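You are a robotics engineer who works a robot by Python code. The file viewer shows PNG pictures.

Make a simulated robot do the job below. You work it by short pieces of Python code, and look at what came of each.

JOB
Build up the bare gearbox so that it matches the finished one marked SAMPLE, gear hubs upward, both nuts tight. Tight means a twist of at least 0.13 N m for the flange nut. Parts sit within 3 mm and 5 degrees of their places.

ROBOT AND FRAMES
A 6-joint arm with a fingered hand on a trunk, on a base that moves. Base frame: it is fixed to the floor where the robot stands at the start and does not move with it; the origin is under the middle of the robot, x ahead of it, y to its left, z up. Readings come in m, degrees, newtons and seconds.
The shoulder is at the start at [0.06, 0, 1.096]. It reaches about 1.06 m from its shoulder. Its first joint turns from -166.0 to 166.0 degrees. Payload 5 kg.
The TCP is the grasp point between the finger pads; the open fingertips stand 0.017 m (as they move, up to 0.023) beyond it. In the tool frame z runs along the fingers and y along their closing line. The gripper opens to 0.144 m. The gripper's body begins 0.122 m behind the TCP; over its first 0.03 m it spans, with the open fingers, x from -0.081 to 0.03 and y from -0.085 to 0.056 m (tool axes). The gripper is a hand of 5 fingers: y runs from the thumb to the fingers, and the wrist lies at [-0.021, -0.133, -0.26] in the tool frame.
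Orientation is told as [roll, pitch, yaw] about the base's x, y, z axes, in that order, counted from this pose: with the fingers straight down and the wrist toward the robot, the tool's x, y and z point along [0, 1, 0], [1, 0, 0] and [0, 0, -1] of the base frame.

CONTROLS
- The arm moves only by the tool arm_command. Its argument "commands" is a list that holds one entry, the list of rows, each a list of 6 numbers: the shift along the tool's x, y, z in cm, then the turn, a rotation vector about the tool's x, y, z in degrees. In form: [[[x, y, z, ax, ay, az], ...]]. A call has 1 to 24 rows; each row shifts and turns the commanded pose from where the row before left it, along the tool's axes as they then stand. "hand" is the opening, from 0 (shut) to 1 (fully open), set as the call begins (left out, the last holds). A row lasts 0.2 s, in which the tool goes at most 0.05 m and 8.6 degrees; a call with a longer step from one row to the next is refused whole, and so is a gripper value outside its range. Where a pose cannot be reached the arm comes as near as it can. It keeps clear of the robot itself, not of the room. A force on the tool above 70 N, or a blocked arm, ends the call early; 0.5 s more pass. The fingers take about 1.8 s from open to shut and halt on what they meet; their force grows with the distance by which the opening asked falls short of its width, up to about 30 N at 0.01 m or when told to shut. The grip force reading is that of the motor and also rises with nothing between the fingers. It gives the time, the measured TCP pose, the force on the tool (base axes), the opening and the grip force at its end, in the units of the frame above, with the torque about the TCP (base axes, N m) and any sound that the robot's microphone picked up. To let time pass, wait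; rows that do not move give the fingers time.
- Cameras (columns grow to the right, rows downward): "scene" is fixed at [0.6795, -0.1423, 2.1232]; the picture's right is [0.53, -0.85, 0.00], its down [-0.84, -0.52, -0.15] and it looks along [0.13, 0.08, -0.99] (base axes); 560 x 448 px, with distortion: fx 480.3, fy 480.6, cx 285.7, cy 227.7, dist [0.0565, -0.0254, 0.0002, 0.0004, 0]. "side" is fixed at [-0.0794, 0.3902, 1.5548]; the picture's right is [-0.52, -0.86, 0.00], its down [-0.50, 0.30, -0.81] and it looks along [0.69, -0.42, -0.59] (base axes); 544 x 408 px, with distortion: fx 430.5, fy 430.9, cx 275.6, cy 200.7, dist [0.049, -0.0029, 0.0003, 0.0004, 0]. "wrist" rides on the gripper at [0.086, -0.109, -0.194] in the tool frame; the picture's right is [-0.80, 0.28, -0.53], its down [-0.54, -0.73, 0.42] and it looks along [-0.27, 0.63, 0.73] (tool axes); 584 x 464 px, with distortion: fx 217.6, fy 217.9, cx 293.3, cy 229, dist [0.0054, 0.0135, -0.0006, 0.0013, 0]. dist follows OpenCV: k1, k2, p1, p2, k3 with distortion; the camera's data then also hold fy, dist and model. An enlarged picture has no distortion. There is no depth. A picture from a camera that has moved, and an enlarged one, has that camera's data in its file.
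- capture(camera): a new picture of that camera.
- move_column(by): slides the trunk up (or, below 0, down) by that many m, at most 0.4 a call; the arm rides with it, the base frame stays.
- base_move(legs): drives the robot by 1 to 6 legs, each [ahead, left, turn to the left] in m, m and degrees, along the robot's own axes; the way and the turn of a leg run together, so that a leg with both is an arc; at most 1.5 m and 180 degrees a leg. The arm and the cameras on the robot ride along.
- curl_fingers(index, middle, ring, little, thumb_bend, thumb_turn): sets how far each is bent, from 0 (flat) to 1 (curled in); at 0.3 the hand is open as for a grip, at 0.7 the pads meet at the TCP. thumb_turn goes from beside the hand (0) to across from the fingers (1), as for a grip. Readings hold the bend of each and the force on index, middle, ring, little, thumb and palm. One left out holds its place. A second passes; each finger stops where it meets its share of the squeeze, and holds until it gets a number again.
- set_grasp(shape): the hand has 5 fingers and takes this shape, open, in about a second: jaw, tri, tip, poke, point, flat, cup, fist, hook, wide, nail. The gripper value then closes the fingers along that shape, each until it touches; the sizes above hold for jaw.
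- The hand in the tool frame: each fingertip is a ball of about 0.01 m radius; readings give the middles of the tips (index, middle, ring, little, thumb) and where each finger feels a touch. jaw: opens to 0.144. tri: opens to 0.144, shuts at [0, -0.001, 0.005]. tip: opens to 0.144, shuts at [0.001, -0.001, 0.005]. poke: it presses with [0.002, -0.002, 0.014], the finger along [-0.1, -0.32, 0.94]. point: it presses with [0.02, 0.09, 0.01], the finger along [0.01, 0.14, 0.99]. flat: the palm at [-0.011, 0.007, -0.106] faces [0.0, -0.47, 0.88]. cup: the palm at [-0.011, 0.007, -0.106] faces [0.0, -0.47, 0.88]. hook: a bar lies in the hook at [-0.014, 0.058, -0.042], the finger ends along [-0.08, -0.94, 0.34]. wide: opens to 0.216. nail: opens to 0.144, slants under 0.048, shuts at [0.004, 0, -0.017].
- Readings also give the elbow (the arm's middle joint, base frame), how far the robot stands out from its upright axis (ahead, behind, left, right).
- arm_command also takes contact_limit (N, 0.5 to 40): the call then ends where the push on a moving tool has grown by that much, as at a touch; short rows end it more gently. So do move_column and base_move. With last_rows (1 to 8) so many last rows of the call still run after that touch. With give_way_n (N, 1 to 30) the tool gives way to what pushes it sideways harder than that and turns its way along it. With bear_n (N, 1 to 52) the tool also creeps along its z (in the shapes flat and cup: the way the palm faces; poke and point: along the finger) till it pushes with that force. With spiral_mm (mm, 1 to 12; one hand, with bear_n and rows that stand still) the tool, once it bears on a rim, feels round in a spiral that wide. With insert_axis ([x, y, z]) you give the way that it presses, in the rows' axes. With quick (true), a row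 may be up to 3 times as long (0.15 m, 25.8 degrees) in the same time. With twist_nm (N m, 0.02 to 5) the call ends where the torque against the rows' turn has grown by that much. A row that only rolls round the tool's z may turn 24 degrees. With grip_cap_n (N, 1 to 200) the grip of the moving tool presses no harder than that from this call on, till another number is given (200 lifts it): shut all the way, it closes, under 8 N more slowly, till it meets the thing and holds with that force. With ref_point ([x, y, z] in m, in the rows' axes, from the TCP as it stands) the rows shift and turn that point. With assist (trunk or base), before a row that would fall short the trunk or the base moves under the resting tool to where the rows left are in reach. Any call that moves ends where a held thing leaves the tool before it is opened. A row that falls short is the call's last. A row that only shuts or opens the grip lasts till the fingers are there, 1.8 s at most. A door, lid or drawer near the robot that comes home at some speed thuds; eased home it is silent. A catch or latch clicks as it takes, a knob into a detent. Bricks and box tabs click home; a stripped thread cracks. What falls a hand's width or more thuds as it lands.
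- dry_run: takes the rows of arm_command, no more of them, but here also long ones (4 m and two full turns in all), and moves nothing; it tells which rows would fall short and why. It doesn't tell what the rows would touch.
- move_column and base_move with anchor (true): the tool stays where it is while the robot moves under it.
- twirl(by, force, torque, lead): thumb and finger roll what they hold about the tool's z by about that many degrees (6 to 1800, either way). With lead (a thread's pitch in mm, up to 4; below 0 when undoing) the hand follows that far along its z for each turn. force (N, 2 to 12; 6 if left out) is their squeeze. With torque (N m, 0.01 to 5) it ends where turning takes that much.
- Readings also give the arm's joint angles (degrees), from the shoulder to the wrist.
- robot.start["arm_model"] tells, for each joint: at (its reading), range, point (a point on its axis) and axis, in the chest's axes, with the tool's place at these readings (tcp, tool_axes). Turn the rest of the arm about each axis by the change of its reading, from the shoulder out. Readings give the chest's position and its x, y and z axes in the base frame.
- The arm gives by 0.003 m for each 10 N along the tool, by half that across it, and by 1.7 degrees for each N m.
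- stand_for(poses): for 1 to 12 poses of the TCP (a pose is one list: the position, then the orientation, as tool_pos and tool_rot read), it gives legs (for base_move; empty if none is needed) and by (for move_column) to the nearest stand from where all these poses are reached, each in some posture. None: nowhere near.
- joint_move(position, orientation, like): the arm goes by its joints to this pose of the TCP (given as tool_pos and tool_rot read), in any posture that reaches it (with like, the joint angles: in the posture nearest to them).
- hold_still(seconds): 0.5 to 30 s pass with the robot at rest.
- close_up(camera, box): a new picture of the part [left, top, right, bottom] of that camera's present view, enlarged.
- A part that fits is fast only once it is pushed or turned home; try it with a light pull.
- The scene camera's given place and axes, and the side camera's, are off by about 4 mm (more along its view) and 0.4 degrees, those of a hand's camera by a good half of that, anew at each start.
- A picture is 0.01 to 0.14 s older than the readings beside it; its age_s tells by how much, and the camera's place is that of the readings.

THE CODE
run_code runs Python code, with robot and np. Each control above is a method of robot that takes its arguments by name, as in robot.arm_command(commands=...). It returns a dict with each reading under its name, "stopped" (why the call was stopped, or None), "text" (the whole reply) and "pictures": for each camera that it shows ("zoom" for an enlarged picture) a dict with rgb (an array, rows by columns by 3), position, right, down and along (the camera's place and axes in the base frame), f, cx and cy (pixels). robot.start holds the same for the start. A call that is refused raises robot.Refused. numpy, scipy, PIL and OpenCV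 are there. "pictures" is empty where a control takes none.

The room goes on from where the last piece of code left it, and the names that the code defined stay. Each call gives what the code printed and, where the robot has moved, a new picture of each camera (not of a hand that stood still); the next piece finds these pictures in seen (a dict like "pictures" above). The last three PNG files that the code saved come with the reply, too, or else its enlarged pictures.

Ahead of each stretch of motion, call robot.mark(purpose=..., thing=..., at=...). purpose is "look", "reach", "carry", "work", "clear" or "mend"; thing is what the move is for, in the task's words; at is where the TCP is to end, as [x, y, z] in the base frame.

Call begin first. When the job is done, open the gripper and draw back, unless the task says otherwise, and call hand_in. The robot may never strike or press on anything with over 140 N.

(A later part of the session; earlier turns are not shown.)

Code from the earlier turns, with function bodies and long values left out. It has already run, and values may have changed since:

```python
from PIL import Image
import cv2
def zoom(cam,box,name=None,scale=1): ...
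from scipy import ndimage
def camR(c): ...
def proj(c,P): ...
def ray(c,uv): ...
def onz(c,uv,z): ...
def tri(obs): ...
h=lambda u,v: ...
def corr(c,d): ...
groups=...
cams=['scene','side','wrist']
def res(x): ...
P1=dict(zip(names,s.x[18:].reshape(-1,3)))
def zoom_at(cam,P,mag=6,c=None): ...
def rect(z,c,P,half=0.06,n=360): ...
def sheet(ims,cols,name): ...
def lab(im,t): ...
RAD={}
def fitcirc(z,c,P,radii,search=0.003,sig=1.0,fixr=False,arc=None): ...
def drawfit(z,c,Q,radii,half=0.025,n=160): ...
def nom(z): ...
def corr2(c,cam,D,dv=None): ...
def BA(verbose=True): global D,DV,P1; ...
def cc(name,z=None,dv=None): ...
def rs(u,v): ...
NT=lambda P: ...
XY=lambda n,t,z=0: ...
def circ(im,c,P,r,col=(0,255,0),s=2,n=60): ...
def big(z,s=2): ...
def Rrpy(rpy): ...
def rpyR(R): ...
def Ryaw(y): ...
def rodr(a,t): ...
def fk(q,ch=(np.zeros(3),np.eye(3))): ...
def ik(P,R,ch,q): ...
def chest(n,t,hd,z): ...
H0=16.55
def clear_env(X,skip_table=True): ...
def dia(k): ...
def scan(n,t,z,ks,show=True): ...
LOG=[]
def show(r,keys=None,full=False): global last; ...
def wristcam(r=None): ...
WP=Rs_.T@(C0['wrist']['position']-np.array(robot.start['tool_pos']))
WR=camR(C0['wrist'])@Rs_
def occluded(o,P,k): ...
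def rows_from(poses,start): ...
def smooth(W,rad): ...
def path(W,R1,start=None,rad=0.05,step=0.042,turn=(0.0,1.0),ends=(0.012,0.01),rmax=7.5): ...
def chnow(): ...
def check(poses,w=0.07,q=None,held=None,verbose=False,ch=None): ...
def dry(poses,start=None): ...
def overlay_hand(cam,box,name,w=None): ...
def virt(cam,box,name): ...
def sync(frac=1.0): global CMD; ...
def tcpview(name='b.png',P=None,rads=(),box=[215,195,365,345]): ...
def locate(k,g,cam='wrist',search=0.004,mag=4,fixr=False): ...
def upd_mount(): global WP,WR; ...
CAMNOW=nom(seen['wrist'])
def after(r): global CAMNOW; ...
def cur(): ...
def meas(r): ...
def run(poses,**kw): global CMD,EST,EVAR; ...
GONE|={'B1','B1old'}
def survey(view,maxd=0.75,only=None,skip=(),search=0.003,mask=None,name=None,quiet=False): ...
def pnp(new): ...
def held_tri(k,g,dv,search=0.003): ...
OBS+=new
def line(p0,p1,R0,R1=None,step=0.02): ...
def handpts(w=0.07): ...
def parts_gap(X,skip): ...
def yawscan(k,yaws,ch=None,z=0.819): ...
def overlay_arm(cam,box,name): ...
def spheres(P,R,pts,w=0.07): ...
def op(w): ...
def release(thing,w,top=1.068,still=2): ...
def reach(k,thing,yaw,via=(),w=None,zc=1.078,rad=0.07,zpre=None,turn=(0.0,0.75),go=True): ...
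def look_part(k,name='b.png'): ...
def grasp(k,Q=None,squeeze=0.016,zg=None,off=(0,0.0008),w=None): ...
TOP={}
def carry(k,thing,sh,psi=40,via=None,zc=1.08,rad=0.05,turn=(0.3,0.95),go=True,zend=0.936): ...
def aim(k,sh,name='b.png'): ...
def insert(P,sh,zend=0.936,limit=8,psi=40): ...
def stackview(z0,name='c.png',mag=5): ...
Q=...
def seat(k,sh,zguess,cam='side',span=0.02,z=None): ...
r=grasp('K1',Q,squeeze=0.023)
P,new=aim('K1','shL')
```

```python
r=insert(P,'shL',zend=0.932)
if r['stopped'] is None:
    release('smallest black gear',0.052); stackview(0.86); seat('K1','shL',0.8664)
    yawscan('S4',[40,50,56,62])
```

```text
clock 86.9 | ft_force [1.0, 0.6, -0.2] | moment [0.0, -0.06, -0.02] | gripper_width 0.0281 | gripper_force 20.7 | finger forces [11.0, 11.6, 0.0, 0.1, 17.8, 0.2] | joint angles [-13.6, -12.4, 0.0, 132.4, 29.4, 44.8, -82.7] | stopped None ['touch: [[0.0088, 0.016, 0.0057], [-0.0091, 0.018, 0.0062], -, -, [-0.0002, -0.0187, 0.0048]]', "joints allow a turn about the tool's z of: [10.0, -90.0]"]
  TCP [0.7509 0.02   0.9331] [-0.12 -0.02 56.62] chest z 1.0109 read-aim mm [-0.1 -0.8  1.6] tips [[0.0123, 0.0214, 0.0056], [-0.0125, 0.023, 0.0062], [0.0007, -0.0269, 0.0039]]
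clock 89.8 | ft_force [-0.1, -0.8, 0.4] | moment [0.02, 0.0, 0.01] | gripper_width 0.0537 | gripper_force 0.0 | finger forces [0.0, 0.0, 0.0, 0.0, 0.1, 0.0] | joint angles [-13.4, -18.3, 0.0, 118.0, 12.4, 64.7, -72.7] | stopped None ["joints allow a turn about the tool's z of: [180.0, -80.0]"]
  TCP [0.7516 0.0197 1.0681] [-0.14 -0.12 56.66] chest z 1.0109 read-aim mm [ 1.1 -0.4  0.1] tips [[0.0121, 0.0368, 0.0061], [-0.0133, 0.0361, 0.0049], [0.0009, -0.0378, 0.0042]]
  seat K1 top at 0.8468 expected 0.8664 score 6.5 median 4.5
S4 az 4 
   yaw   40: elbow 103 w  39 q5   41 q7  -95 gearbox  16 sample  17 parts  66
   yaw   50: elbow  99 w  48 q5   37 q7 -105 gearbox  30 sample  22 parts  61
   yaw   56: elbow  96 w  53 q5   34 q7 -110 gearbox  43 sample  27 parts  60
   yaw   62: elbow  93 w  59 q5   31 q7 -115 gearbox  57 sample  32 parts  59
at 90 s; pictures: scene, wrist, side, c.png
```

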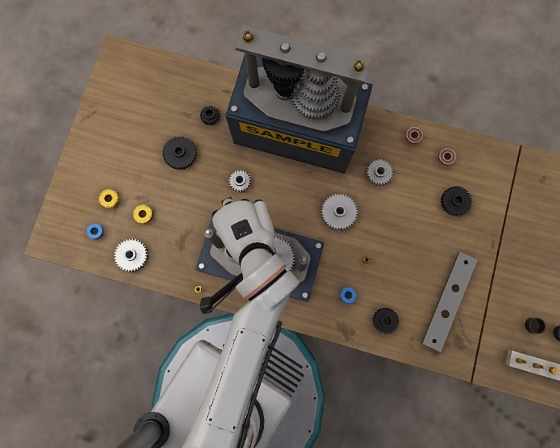

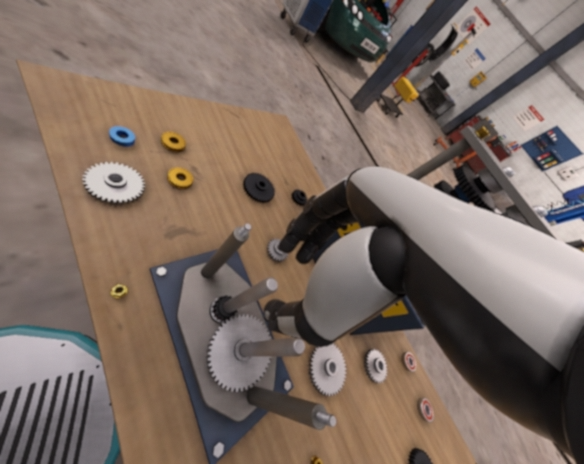

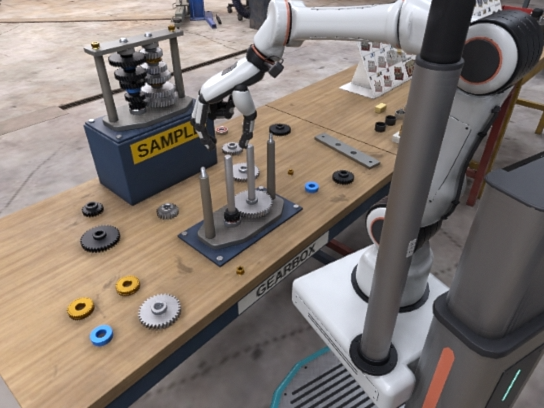

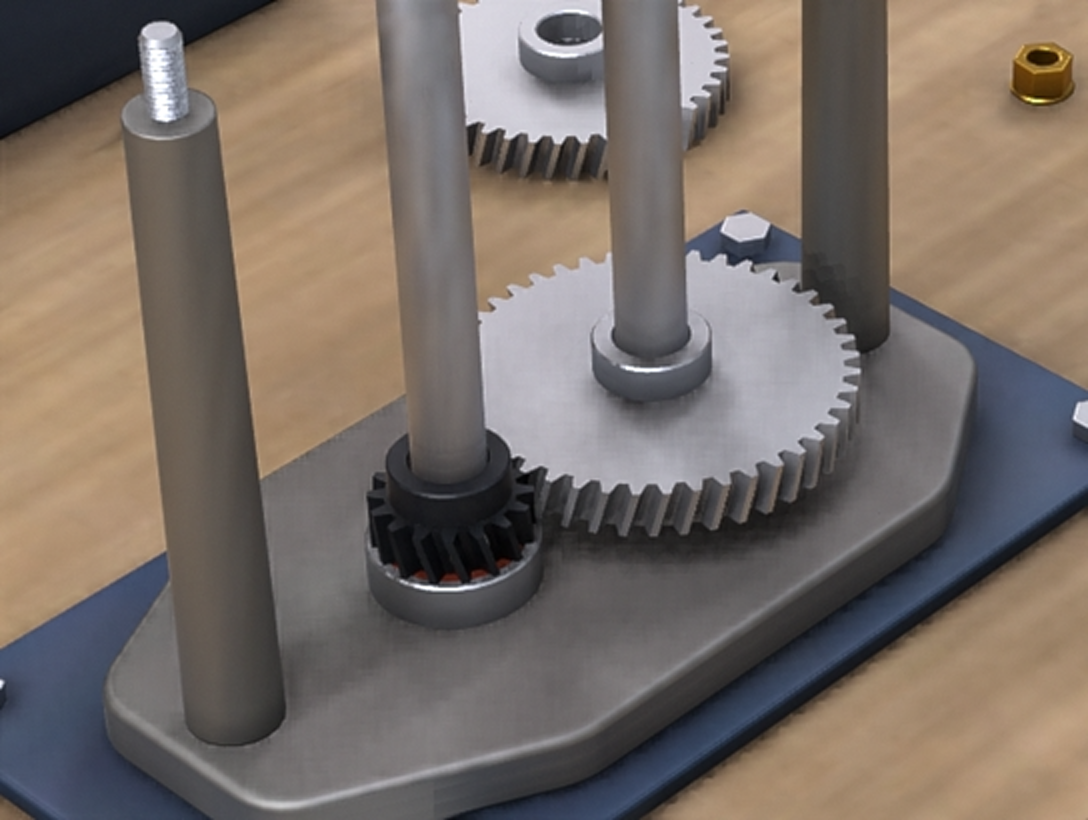

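```python
seat('K1','shL',0.8664,span=0.008)
def fetch(k,thing,yaw,sh,squeeze,psi=40,w=None,via=None,cvia=None,zpre=None,off=(0,0.0005),crad=0.06,**kw):
    reach(k,thing,yaw,w=w,via=via or (),zpre=zpre,**kw)
    Q=look_part(k,'a.png')
    Qs,rr,sc,_,_,_=locate(k,P1[k],search=0.003)
    if np.linalg.norm(Q-P1[k])>0.003 or np.abs(np.array(rr)-RAD[k]).max()>0.0009 or sc<2.0*len(rr):
        print('PART NOT WHERE EXPECTED'); return None
    r=grasp(k,Q,squeeze=squeeze,off=off)
    if r['gripper_force']<10 or r['gripper_width']<dia(k)-0.018: print('GRIP DOUBTFUL'); return None
    r=carry(k,thing,sh,psi=psi,via=cvia,rad=crad)
    return aim(k,sh)[0]
P=fetch('S4','second silver gear',56.5,'shR',0.026,w=0.119)
```

```text
seat K1 top at 0.8664 expected 0.8664 score 6.0 median 4.6
rows 14 ikerr 0.0 elbow 81..115 wrist>=56 dq<=7 gap gearbox 26 (row 1) sample 28
clock 93.6 | ft_force [0.0, -0.1, -0.4] | moment [-0.01, -0.01, 0.02] | gripper_width 0.1208 | gripper_force 0.1 | finger forces [0.0, 0.1, 0.0, 0.0, 0.0, 0.1] | joint angles [7.7, 29.2, 0.0, 95.6, 32.1, 55.9, -109.4] | stopped None ["joints allow a turn about the tool's z of: [40.0, -60.0]"]
  TCP [ 0.9841 -0.1346  0.8367] [ 0.18  0.12 56.66] chest z 1.0096 read-aim mm [ 0.4  0.7 -1.4] tips [[0.012, 0.0695, 0.006], [-0.0133, 0.0714, 0.0046], [-0.0001, -0.0718, 0.0044]]
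  part S4 seen at [ 0.9838 -0.1359  0.8267] off map [ 0.1 -0.6] radii [0.0103 0.0159] score 5.5 | in tool (cam) [-0.6 -1.3  9.5] (est) [-0.1 -0.7 10. ]
clock 94.8 | ft_force [-0.3, 0.8, 0.8] | moment [0.01, 0.01, 0.05] | gripper_width 0.1208 | gripper_force 0.1 | finger forces [0.0, 0.0, 0.0, 0.0, 0.2, 0.0] | joint angles [7.8, 30.6, 0.0, 96.4, 33.9, 54.4, -111.1] | stopped None ["joints allow a turn about the tool's z of: [40.0, -70.0]"]
  TCP [ 0.9831 -0.1362  0.8189] [ 0.13  0.06 56.66] chest z 1.0096 read-aim mm [-0.9 -0.2  0.4] tips [[0.012, 0.0695, 0.006], [-0.0133, 0.0714, 0.0046], [-0.0001, -0.0718, 0.0044]]
clock 96.7 | ft_force [-1.3, -2.4, 0.4] | moment [-0.22, 0.17, 0.03] | gripper_width 0.0848 | gripper_force 26.7 | finger forces [10.8, 15.0, 0.0, 0.1, 28.4, 0.0] | joint angles [7.7, 30.5, 0.0, 96.4, 33.8, 54.1, -110.9] | stopped None ['mean force: [-0.15, -0.52, 0.22]', 'touch: [[0.0106, 0.047, 0.0058], [-0.0108, 0.0475, 0.0053], -, -, [0.0, -0.0465, 0.0046]]', "joints allow a turn about the tool's z of: [40.0, -70.0]"]
  TCP [ 0.9831 -0.1361  0.8187] [ 0.1   0.18 56.67] chest z 1.0096 read-aim mm [ 0.1  0.1 -0.5] tips [[0.0133, 0.0528, 0.0062], [-0.0126, 0.0541, 0.0048], [-0.0001, -0.0554, 0.0036]]
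rows 11 ikerr 0.0 elbow 80..107 wrist>=56 dq<=8 gap gearbox 24 (row 10) sample 33
clock 97.8 | ft_force [0.0, 0.2, 0.7] | moment [-0.02, 0.01, 0.04] | gripper_width 0.0737 | gripper_force 0.0 | finger forces [0.0, 0.1, 0.1, 0.0, 0.0, 0.0] | joint angles [7.8, 27.2, 0.0, 95.4, 30.6, 57.6, -108.4] | stopped stopped in row 4: the held thing left the tool; the commanded pose is now the measured one ["joints allow a turn about the tool's z of: [40.0, -60.0]", 'stopped in row 4: the held thing left the tool; the commanded pose is now the measured one']
  TCP [ 0.9839 -0.1356  0.8597] [-0.22 -0.28 56.69] chest z 1.0097 read-aim mm [ 211.3  -83.3 -196.3] tips [[0.0119, 0.0485, 0.006], [-0.0121, 0.0479, 0.0069], [-0.0004, -0.0484, 0.0044]]
  pnp n=3 [-0.1  0.7 -0.3] [-0.02  0.01 -0.01] res [1.1 0.7 0.6]
  bore vs shaft mm [ 205.2  -82.4 -154.8] ray gap 4.64 wrist [ 208.2  -82.1 -162.6] side [ 220.9  -88.2 -162.6] in tool [  4.8  -1.7 -15.9] radii [0.0107 0.0162] [0.0117 0.0117]
at 98 s; pictures: scene, wrist, side, a.png, b.png
```

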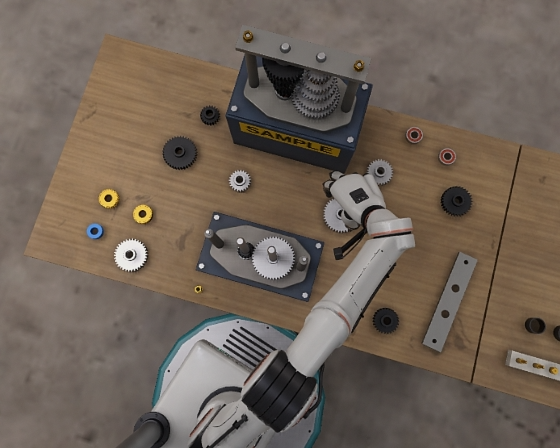

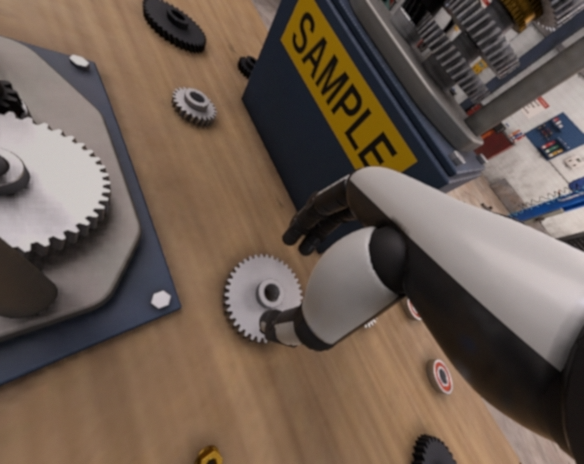

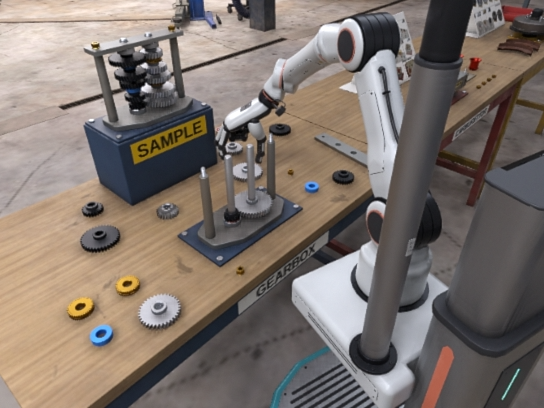

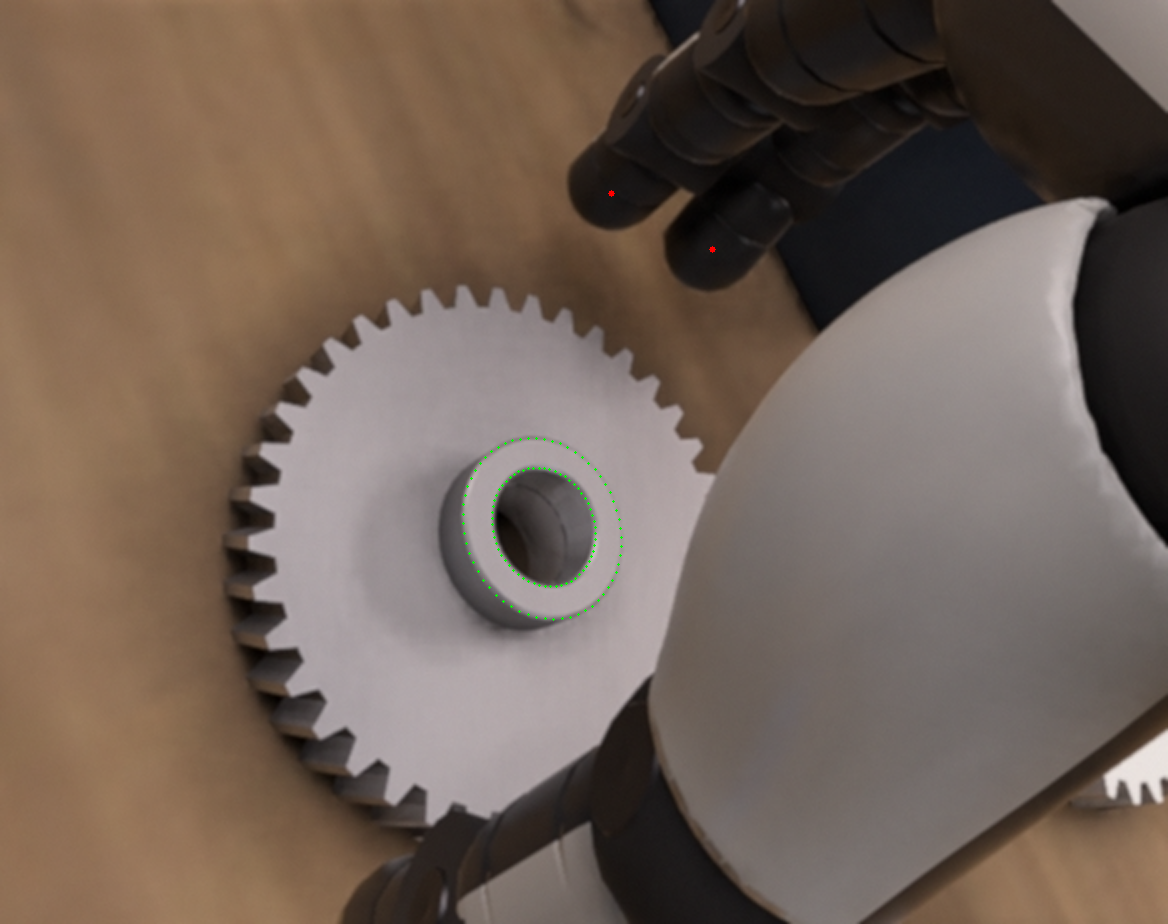

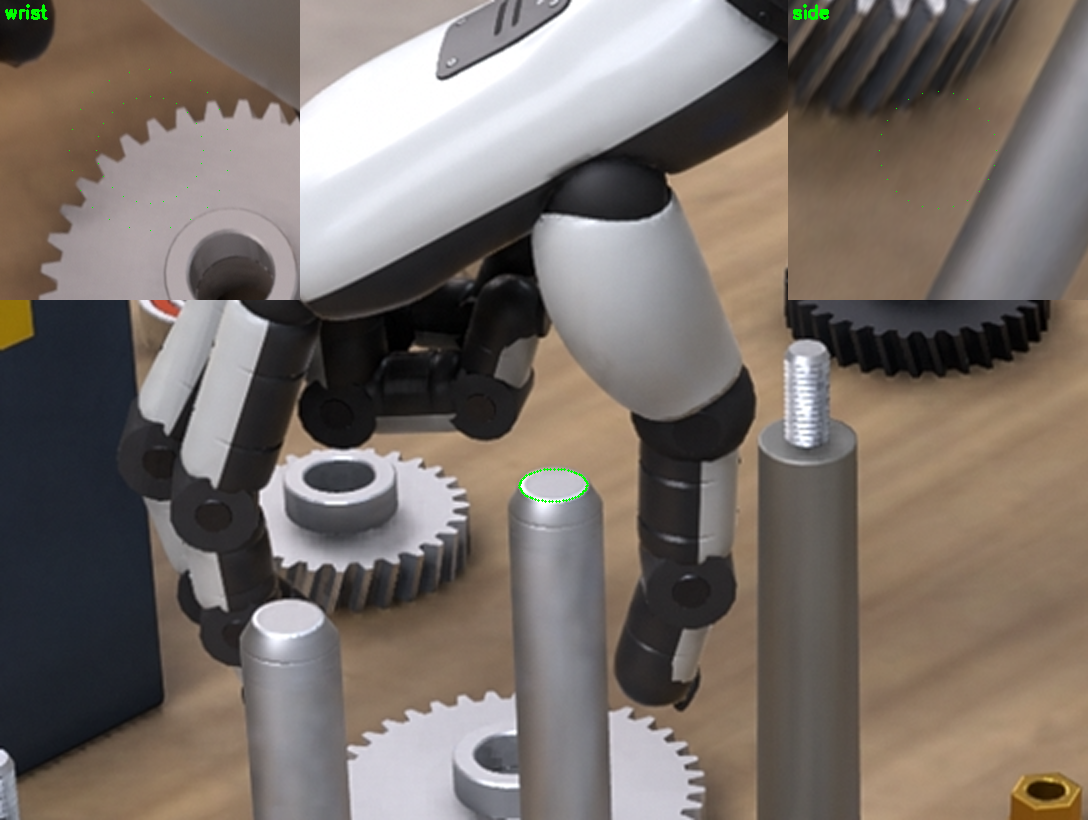

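```python
GONE.discard('S4'); oldS4=P1['S4'].copy(); p,R=cur()
g=onz(cc('wrist',CAMNOW),(272,290),oldS4[2]); ims=[]
for cam in cams:
    Q,rr,sc,im,_,_=locate('S4',g,cam,search=0.005); print(cam,Q,'shift in tool axes',(R.T@(Q-oldS4)*1000).round(1),np.round(rr,4),round(sc,1)); ims.append(lab(im,cam))
    if cam=='wrist': Qw=Q
sheet(ims,3,'a.png')
# thickness of a gear's disc, from the gear near the side camera
z=zoom_at('side',P1['S3']-[0,0,0.012]); im=big(z); c=cc('side',z)
for dz,col in[(0,(0,255,0)),(-0.0102,(255,0,0))]: circ(im,c,P1['S3']+[0,0,dz],0.0162,col)
for dz,col in[(-0.0102,(255,0,0)),(-0.0255,(0,0,255))]: circ(im,c,P1['S3']+[0,0,dz],0.044,col,n=120)
Image.fromarray(im).save('b.png')
for l in LOG[-3:]: print(l['text'],'\n')
z=zoom_at('side',p); Image.fromarray(big(z)).save('c.png')
```

```text
scene [ 0.9801 -0.1446  0.8267] shift in tool axes [-2.1 -9.8 -0. ] [0.011  0.0161] 5.8
side [ 0.9803 -0.1429  0.8267] shift in tool axes [-1.2 -8.3 -0. ] [0.0093 0.016 ] 4.9
wrist [ 0.9802 -0.1445  0.8267] shift in tool axes [-2.1 -9.7 -0. ] [0.0104 0.0163] 5.5
clock: 94.8
tool_pos: [0.983, -0.1363, 0.8177]
tool_rot: [0.3, 0.2, 56.7]
ft_force: [-0.3, 0.8, 0.8]
moment: [0.01, 0.01, 0.05]
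gripper_width: 0.1208
gripper_force: 0.1
shape: tri
bend: [0.36, 0.36, 0.95, 0.96, 0.37, 0.98]
finger forces: [0.0, 0.0, 0.0, 0.0, 0.2, 0.0]
fingertips: [[0.012, 0.0695, 0.006], [-0.0133, 0.0714, 0.0046], [-0.0351, -0.0107, -0.0789], [-0.0531, -0.0118, -0.0879], [-0.0001, -0.0718, 0.0044]]
joint angles: [7.8, 30.6, 0.0, 96.4, 33.9, 54.4, -111.1]
elbow: [0.5791, -0.213, 1.2955]
joints allow a turn about the tool's z of: [40.0, -70.0]
trunk travel left (down, up): [-0.42, 0.17]
robot x, y, heading: [0.3041, -0.1835, 0.1]
stands out: [0.768, 0.319, 0.319, 0.319]
chest position: [0.308, -0.1834, 1.0096]
chest axes: [[1.0, 0.0015, -0.0014], [-0.0015, 1.0, -0.0003], [0.0014, 0.0003, 1.0]] 

clock: 96.7
tool_pos: [0.9832, -0.1362, 0.818]
tool_rot: [0.1, 0.3, 56.7]
ft_force: [-1.3, -2.4, 0.4]
mean force: [-0.15, -0.52, 0.22]
moment: [-0.22, 0.17, 0.03]
gripper_width: 0.0848
gripper_force: 26.7
shape: tri
bend: [0.46, 0.45, 1.0, 1.0, 0.47, 1.0]
finger forces: [10.8, 15.0, 0.0, 0.1, 28.4, 0.0]
fingertips: [[0.0133, 0.0528, 0.0062], [-0.0126, 0.0541, 0.0048], [-0.035, -0.0074, -0.0909], [-0.0518, -0.0098, -0.099], [-0.0001, -0.0554, 0.0036]]
touch: [[0.0106, 0.047, 0.0058], [-0.0108, 0.0475, 0.0053], -, -, [0.0, -0.0465, 0.0046]]
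joint angles: [7.7, 30.5, 0.0, 96.4, 33.8, 54.1, -110.9]
elbow: [0.5791, -0.213, 1.2955]
joints allow a turn about the tool's z of: [40.0, -70.0]
trunk travel left (down, up): [-0.42, 0.17]
robot x, y, heading: [0.3041, -0.1835, 0.1]
stands out: [0.768, 0.319, 0.319, 0.319]
chest position: [0.3079, -0.1835, 1.0096]
chest axes: [[1.0, 0.0014, -0.0013], [-0.0014, 1.0, -0.0002], [0.0013, 0.0002, 1.0]] 

clock: 97.8
tool_pos: [0.9838, -0.1356, 0.8595]
tool_rot: [-0.2, -0.3, 56.7]
ft_force: [0.0, 0.2, 0.7]
moment: [-0.02, 0.01, 0.04]
gripper_width: 0.0737
gripper_force: 0.0
shape: tri
bend: [0.49, 0.49, 0.95, 0.96, 0.5, 1.0]
finger forces: [0.0, 0.1, 0.1, 0.0, 0.0, 0.0]
fingertips: [[0.0119, 0.0485, 0.006], [-0.0121, 0.0479, 0.0069], [-0.0361, -0.0101, -0.079], [-0.0521, -0.0118, -0.0878], [-0.0004, -0.0484, 0.0044]]
joint angles: [7.8, 27.2, 0.0, 95.4, 30.6, 57.6, -108.4]
elbow: [0.56, -0.2118, 1.3053]
joints allow a turn about the tool's z of: [40.0, -60.0]
trunk travel left (down, up): [-0.42, 0.17]
robot x, y, heading: [0.3042, -0.1835, 0.1]
stands out: [0.768, 0.319, 0.319, 0.319]
chest position: [0.3083, -0.1834, 1.0097]
chest axes: [[1.0, 0.0015, -0.0016], [-0.0015, 1.0, -0.0003], [0.0016, 0.0003, 1.0]]
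stopped in row 4: the held thing left the tool; the commanded pose is now the measured one
at 98 s; pictures: a.png, b.png, c.png
```

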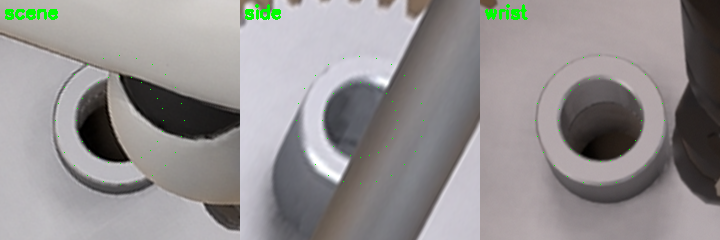

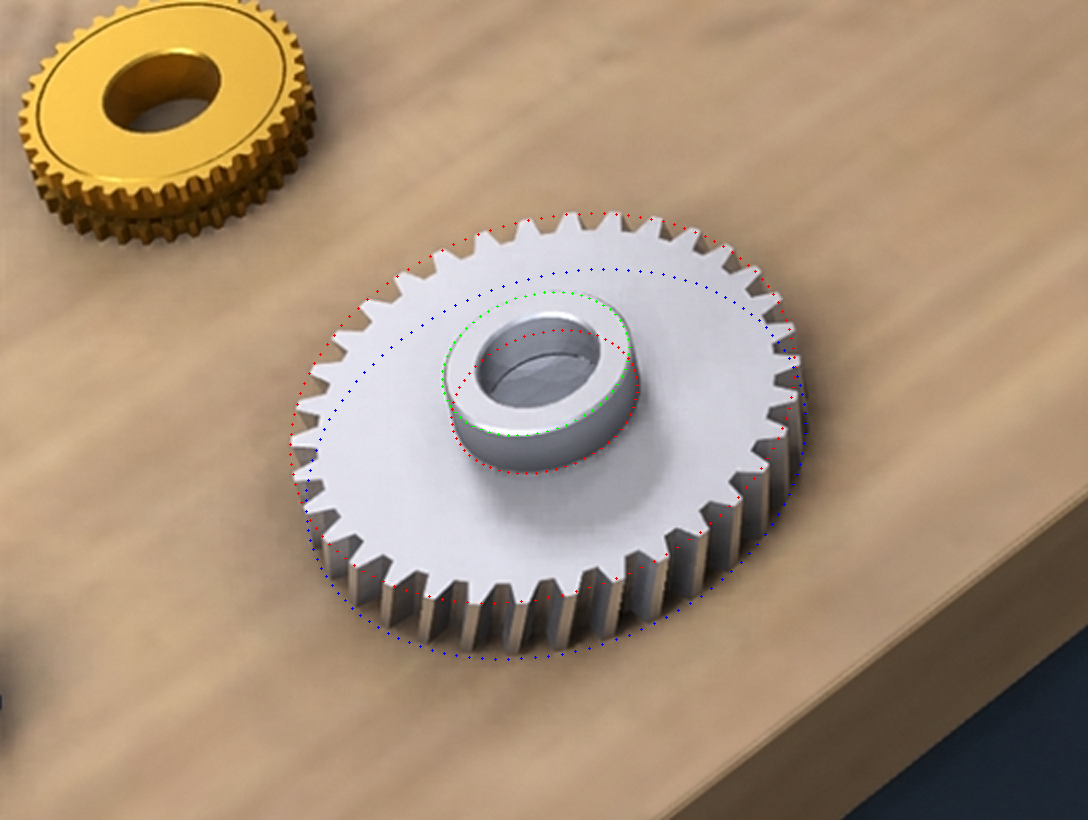

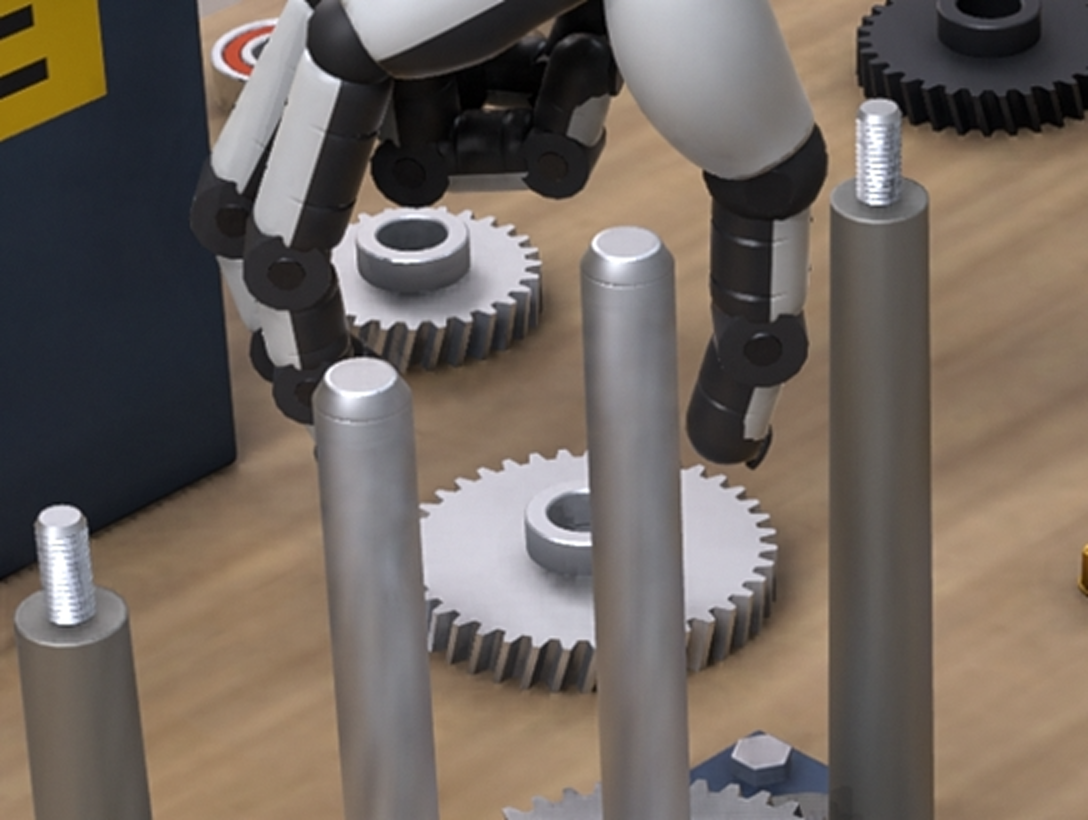

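```python
OBS=[(('S4old',)+o[1:] if o[0]=='S4' else o) for o in OBS]; P1['S4old']=oldS4; GONE.add('S4old'); groups[1]=[('S4old' if k=='S4' else k) for k in groups[1]]
P1['S4']=np.array([0.9802,-0.1445,oldS4[2]]); B=P1['S4']
robot.mark(purpose='mend',thing='second silver gear',at=[0.980,-0.1445,0.817])
Rt=Ryaw(56.6)
r=run([(np.r_[p[:2]*0.6+B[:2]*0.4,0.857],Rt),(np.r_[p[:2]*0.15+B[:2]*0.85,0.851],Rt),(np.r_[B[:2],0.843],Rt),(np.r_[B[:2],0.836],Rt),(np.r_[B[:2],0.832],Rt)],hand=op(0.119))
Q=look_part('S4','a.png')
def press(k,Q,off=(0,0.0005),n=7,f=4):
    p,R=cur(); R=Ryaw(rpyR(R)[2]); B=P1[k]
    Rc=camR(CAMNOW).T@WR; pc=np.array(CAMNOW['position'])-Rc@WP
    G=0.5*B+0.5*(Q+(p-pc))-R@[off[0],off[1],0]; G[2]=p[2]
    return run([(G,R)]*n,bear_n=f)
if r['gripper_width']>0.115:
    r=press('S4',Q); print(r['text'])
```

```text
clock 99.1 | ft_force [-0.6, 0.3, 0.0] | moment [-0.01, 0.01, -0.01] | gripper_width 0.1247 | gripper_force 0.0 | finger forces [0.1, 0.1, 0.1, 0.0, 0.1, 0.0] | joint angles [8.7, 29.2, 0.0, 96.6, 32.5, 55.8, -111.1] | stopped None ["joints allow a turn about the tool's z of: [40.0, -60.0]"]
  TCP [ 0.9797 -0.145   0.8309] [-0.01  0.12 56.64] chest z 1.0096 read-aim mm [-1.  -0.8 -2. ] tips [[0.0122, 0.0712, 0.0057], [-0.0115, 0.0701, 0.0065], [-0.0001, -0.0725, 0.0047]]
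  part S4 seen at [ 0.9814 -0.1443  0.8267] off map [1.2 0.2] radii [0.0104 0.0162] score 5.3 | in tool (cam) [-0.7  1.6  4.1] (est) [-0.2  0.7  4.2]
clock 100.8 | ft_force [-0.3, 0.5, -0.4] | moment [-0.04, 0.02, -0.01] | gripper_width 0.1247 | gripper_force 0.1 | finger forces [0.1, 0.1, 0.0, 0.1, 0.0, 0.0] | joint angles [8.7, 30.2, 0.0, 96.9, 33.7, 54.7, -112.0] | stopped None ['mean force: [0.14, 0.1, -0.3]', "joints allow a turn about the tool's z of: [40.0, -60.0]"]
  TCP [ 0.9796 -0.144   0.8198] [-0.04  0.21 56.71] chest z 1.0096 read-aim mm [ -0.8   0.6 -11.2] tips [[0.0122, 0.0712, 0.0057], [-0.0115, 0.0701, 0.0065], [-0.0001, -0.0725, 0.0047]]
clock: 100.8
tool_pos: [0.9783, -0.1435, 0.82]
tool_rot: [0.0, 0.2, 56.7]
ft_force: [-0.3, 0.5, -0.4]
mean force: [0.14, 0.1, -0.3]
moment: [-0.04, 0.02, -0.01]
gripper_width: 0.1247
gripper_force: 0.1
shape: tri
bend: [0.36, 0.37, 0.95, 0.96, 0.35, 0.98]
finger forces: [0.1, 0.1, 0.0, 0.1, 0.0, 0.0]
fingertips: [[0.0122, 0.0712, 0.0057], [-0.0115, 0.0701, 0.0065], [-0.0361, -0.0101, -0.079], [-0.0509, -0.0122, -0.0878], [-0.0001, -0.0725, 0.0047]]
joint angles: [8.7, 30.2, 0.0, 96.9, 33.7, 54.7, -112.0]
elbow: [0.5761, -0.2144, 1.2969]
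joints allow a turn about the tool's z of: [40.0, -60.0]
trunk travel left (down, up): [-0.42, 0.17]
robot x, y, heading: [0.3041, -0.1835, 0.1]
stands out: [0.765, 0.319, 0.319, 0.319]
chest position: [0.308, -0.1834, 1.0096]
chest axes: [[1.0, 0.0015, -0.0014], [-0.0015, 1.0, -0.0003], [0.0014, 0.0003, 1.0]]
at 101 s; pictures: scene, wrist, side, a.png
```

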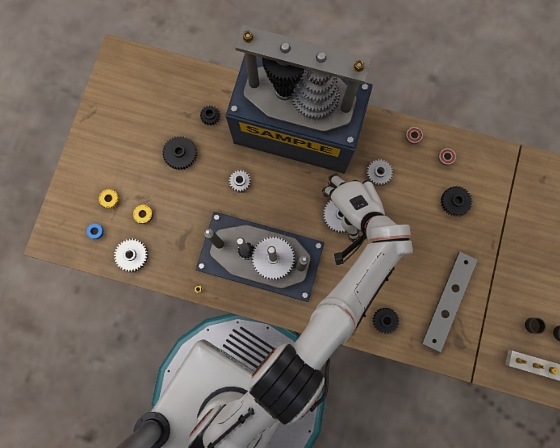

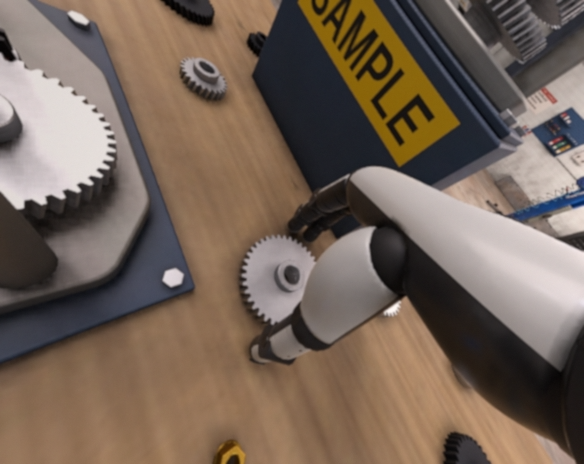

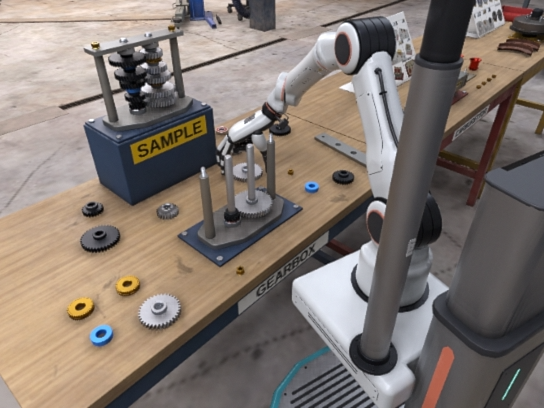

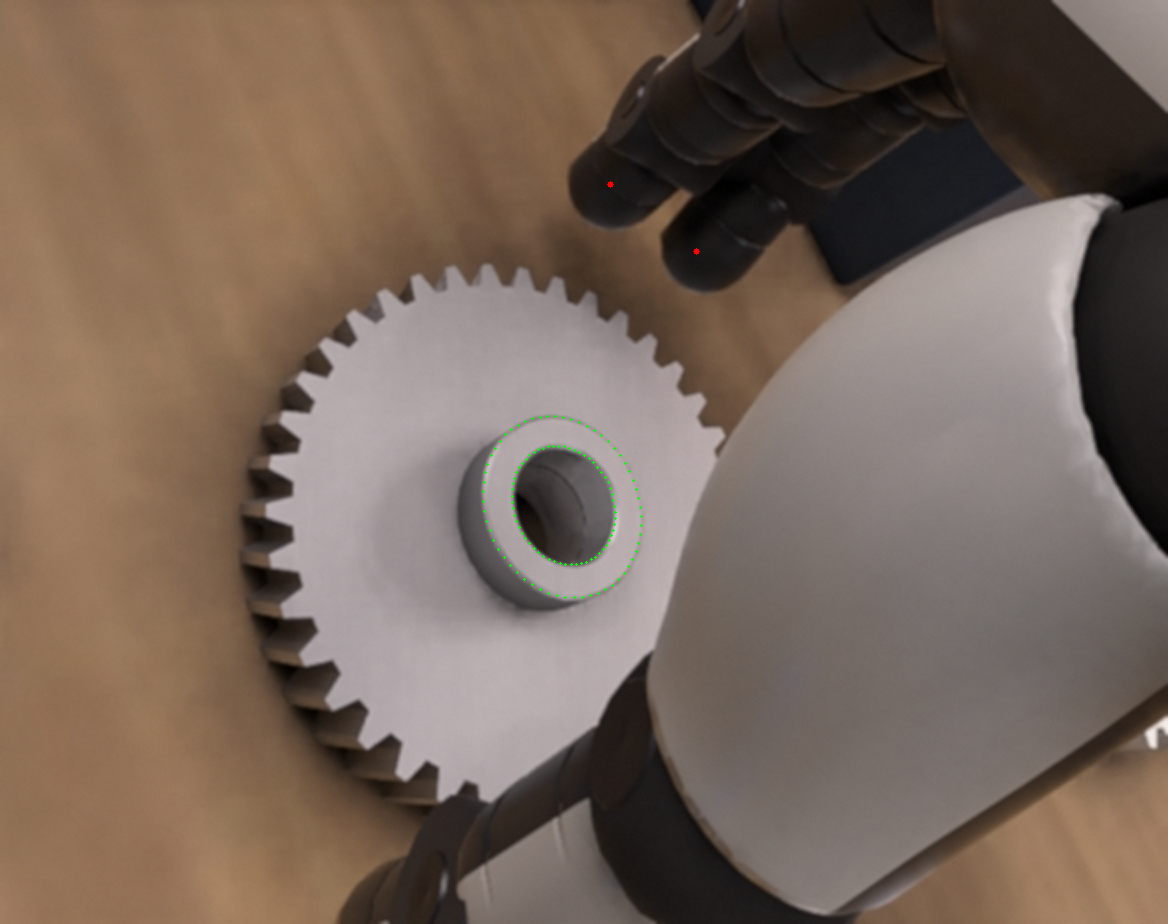

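```python
p,R=cur(); Rt=Ryaw(56.7)
r=run([(p,Rt)]*6,bear_n=4)
p,R=cur()
```

```text
clock 102.5 | ft_force [-1.1, -0.6, 5.1] | moment [0.07, -0.14, -0.04] | gripper_width 0.1165 | gripper_force 2.4 | finger forces [0.0, 4.2, 0.1, 0.0, 0.6, 0.0] | joint angles [8.7, 30.4, 0.0, 97.1, 34.6, 54.1, -112.8] | stopped None ['mean force: [-0.48, -0.59, 4.32]', 'touch: [-, [-0.0154, 0.0653, 0.0173], -, -, [0.0053, -0.0731, 0.0172]]', "joints allow a turn about the tool's z of: [40.0, -60.0]"]
  TCP [ 0.9798 -0.145   0.8168] [-0.29 -0.05 56.7 ] chest z 1.0096 read-aim mm [ 0.2 -1.  -2.9] tips [[0.0124, 0.0677, 0.0062], [-0.0121, 0.0664, 0.0054], [0.0006, -0.0648, 0.0053]]
at 103 s; pictures: scene, wrist, side
```

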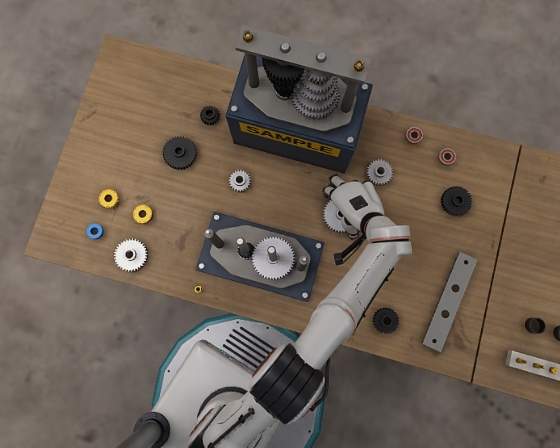

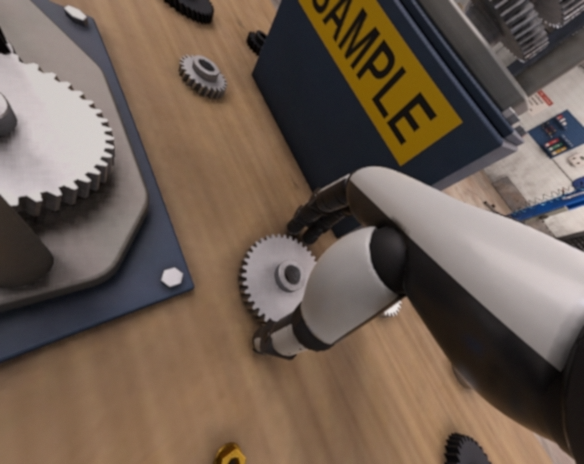

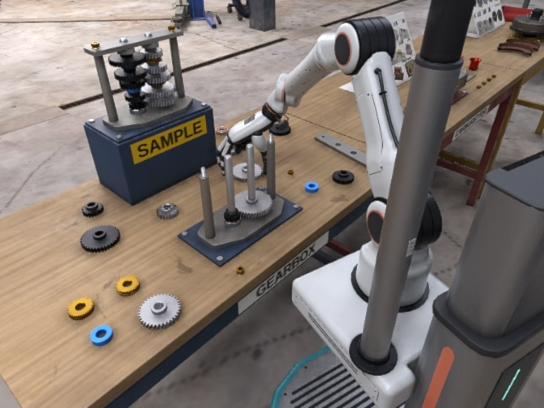

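```python
r=run([(p,Rt)]*3,hand=op(0.101-0.026),bear_n=3)
p,R=cur(); print(r['text'])
Q2,rr,sc,im,z,c=locate('S4',P1['S4']); print((R.T@(Q2-p)*1000).round(1))
tcpview(P=Q2,rads=RAD['S4'],box=[200,180,380,380]);
```

```text
clock 103.6 | ft_force [0.9, -2.4, 1.8] | moment [-0.06, 0.02, 0.0] | gripper_width 0.0901 | gripper_force 30.0 | finger forces [12.1, 13.1, 0.1, 0.0, 28.5, 0.0] | joint angles [8.8, 30.6, 0.0, 96.6, 33.9, 55.0, -112.2] | stopped None ['mean force: [0.11, -2.11, 3.86]', 'touch: [[0.0098, 0.0492, 0.007], [-0.0117, 0.0465, 0.0048], -, -, [0.0004, -0.0491, 0.007]]', "joints allow a turn about the tool's z of: [40.0, -60.0]"]
  TCP [ 0.9793 -0.1447  0.8175] [ 0.31 -0.03 56.6 ] chest z 1.0096 read-aim mm [-0.5  0.3  0.6] tips [[0.0121, 0.0536, 0.0059], [-0.0125, 0.0542, 0.0053], [0.0002, -0.0541, 0.0045]]
clock: 103.6
tool_pos: [0.9791, -0.1452, 0.8178]
tool_rot: [0.3, 0.0, 56.6]
ft_force: [0.9, -2.4, 1.8]
mean force: [0.11, -2.11, 3.86]
moment: [-0.06, 0.02, 0.0]
gripper_width: 0.0901
gripper_force: 30.0
shape: tri
bend: [0.45, 0.46, 1.0, 1.0, 0.44, 1.0]
finger forces: [12.1, 13.1, 0.1, 0.0, 28.5, 0.0]
fingertips: [[0.0121, 0.0536, 0.0059], [-0.0125, 0.0542, 0.0053], [-0.0362, -0.0071, -0.0924], [-0.0521, -0.0081, -0.1003], [0.0002, -0.0541, 0.0045]]
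touch: [[0.0098, 0.0492, 0.007], [-0.0117, 0.0465, 0.0048], -, -, [0.0004, -0.0491, 0.007]]
joint angles: [8.8, 30.6, 0.0, 96.6, 33.9, 55.0, -112.2]
elbow: [0.5767, -0.2145, 1.2947]
joints allow a turn about the tool's z of: [40.0, -60.0]
trunk travel left (down, up): [-0.42, 0.17]
robot x, y, heading: [0.3041, -0.1835, 0.1]
stands out: [0.766, 0.319, 0.319, 0.319]
chest position: [0.3079, -0.1836, 1.0096]
chest axes: [[1.0, 0.0015, -0.0013], [-0.0015, 1.0, -0.0001], [0.0013, 0.0001, 1.0]]
[ 0.1  1.7 -9.3]
at 104 s; pictures: scene, wrist, side, b.png
```

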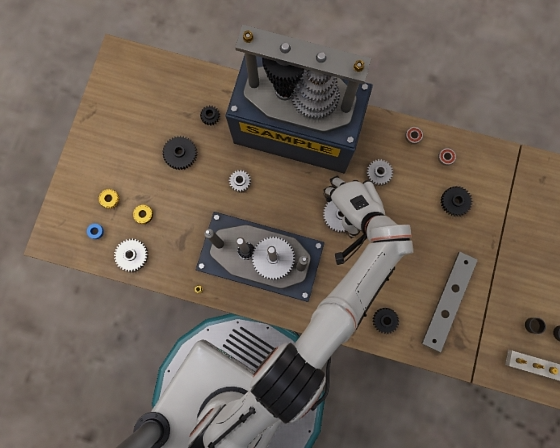

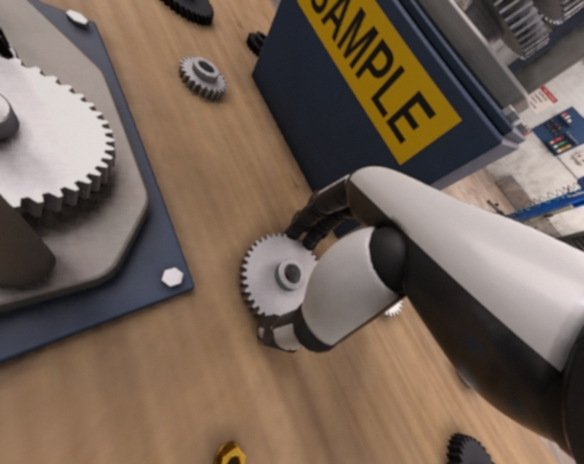

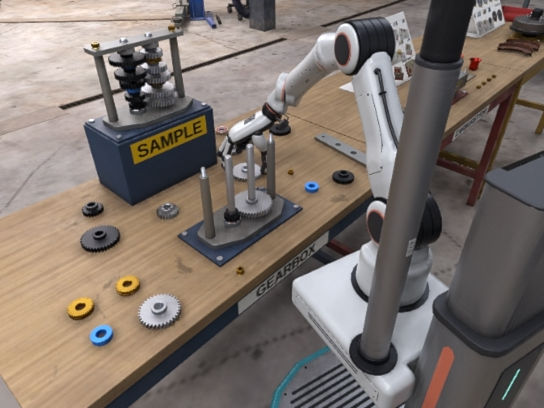

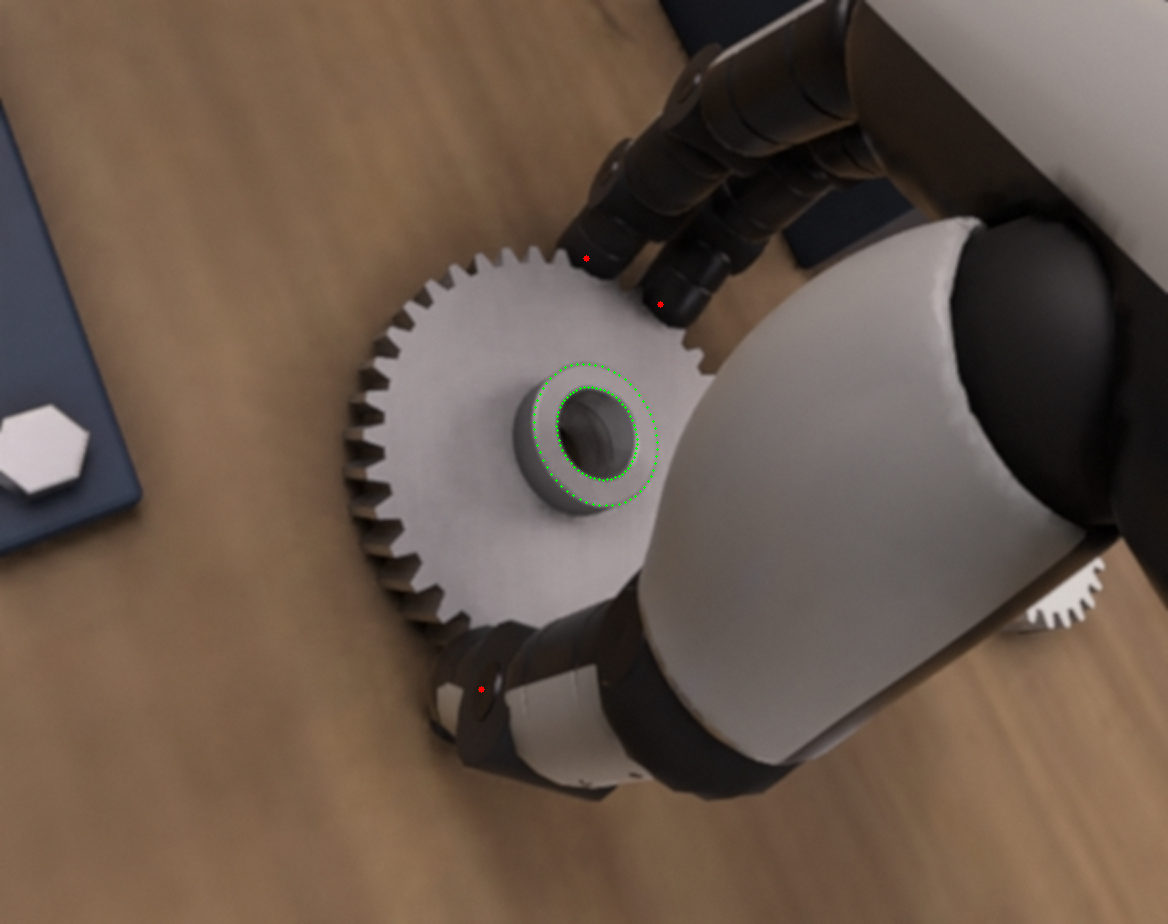

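```python
GONE.add('S4')
def carry(k,thing,sh,psi=40,via=None,zc=1.08,rad=0.05,turn=(0.3,0.95),go=True,zend=0.936):
    p,R=cur(); T=P1[sh]; TOP[k]=p[2]-P1[k][2]; Rt=Ryaw(H0+psi); A=T-Rt@[-0.0008,0.0008,0]
    W=via if via is not None else [np.r_[p[:2],zc]]
    p1=p+[0,0,0.003]; p2=p+[0,0,0.009]
    ps=[(p1,R),(p2,R)]+path(list(W)+[np.r_[A[:2],zc],np.r_[A[:2],1.056]],Rt,start=(p2,R),rad=rad,turn=turn,ends=(0.008,0.006),rmax=5)
    check(ps[:-3],w=dia(k),held=dia(k))
    if not go: return ps
    robot.mark(purpose='carry',thing=thing,at=[float(T[0]),float(T[1]),zend])
    return run(ps)
r=carry('S4','second silver gear','shR',rad=0.06)
if r['stopped'] is None: P,new=aim('S4','shR')
```

```text
rows 13 ikerr 0.0 elbow 81..107 wrist>=55 dq<=7 gap gearbox 24 (row 12) sample 39
clock 107.9 | ft_force [0.4, -0.6, -7.9] | moment [0.01, 0.03, 0.02] | gripper_width 0.0883 | gripper_force 30.5 | finger forces [11.4, 14.8, 0.0, 0.0, 25.9, 0.0] | joint angles [-0.8, -16.1, 0.0, 118.1, 15.7, 70.7, -88.2] | stopped None ['touch: [[0.0093, 0.0472, 0.0057], [-0.0106, 0.0476, 0.0048], -, -, [0.0007, -0.0456, 0.005]]', "joints allow a turn about the tool's z of: [210.0, -70.0]"]
  TCP [ 0.7719 -0.0532  1.0556] [ 0.16 -0.24 56.6 ] chest z 1.0109 read-aim mm [-0.8 -1.1 -0.5] tips [[0.0121, 0.0536, 0.0059], [-0.0122, 0.0547, 0.0051], [0.0002, -0.0542, 0.0051]]
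  pnp n=7 [ 0.5  0.1 -0.4] [-0.03 -0.03 -0.04] res [0.4 0.5 0.5 0.3 0.4 0.2 0.1]
  bore vs shaft mm [-1.   0.9 33.6] ray gap 0.15 wrist [-1.7  0.6 34.5] side [-2.5  1.7 34.5] in tool [ 0.4  2.2 -8.3] radii [0.0103 0.016 ] [0.0101 0.0166]
at 108 s; pictures: scene, wrist, side, b.png
```

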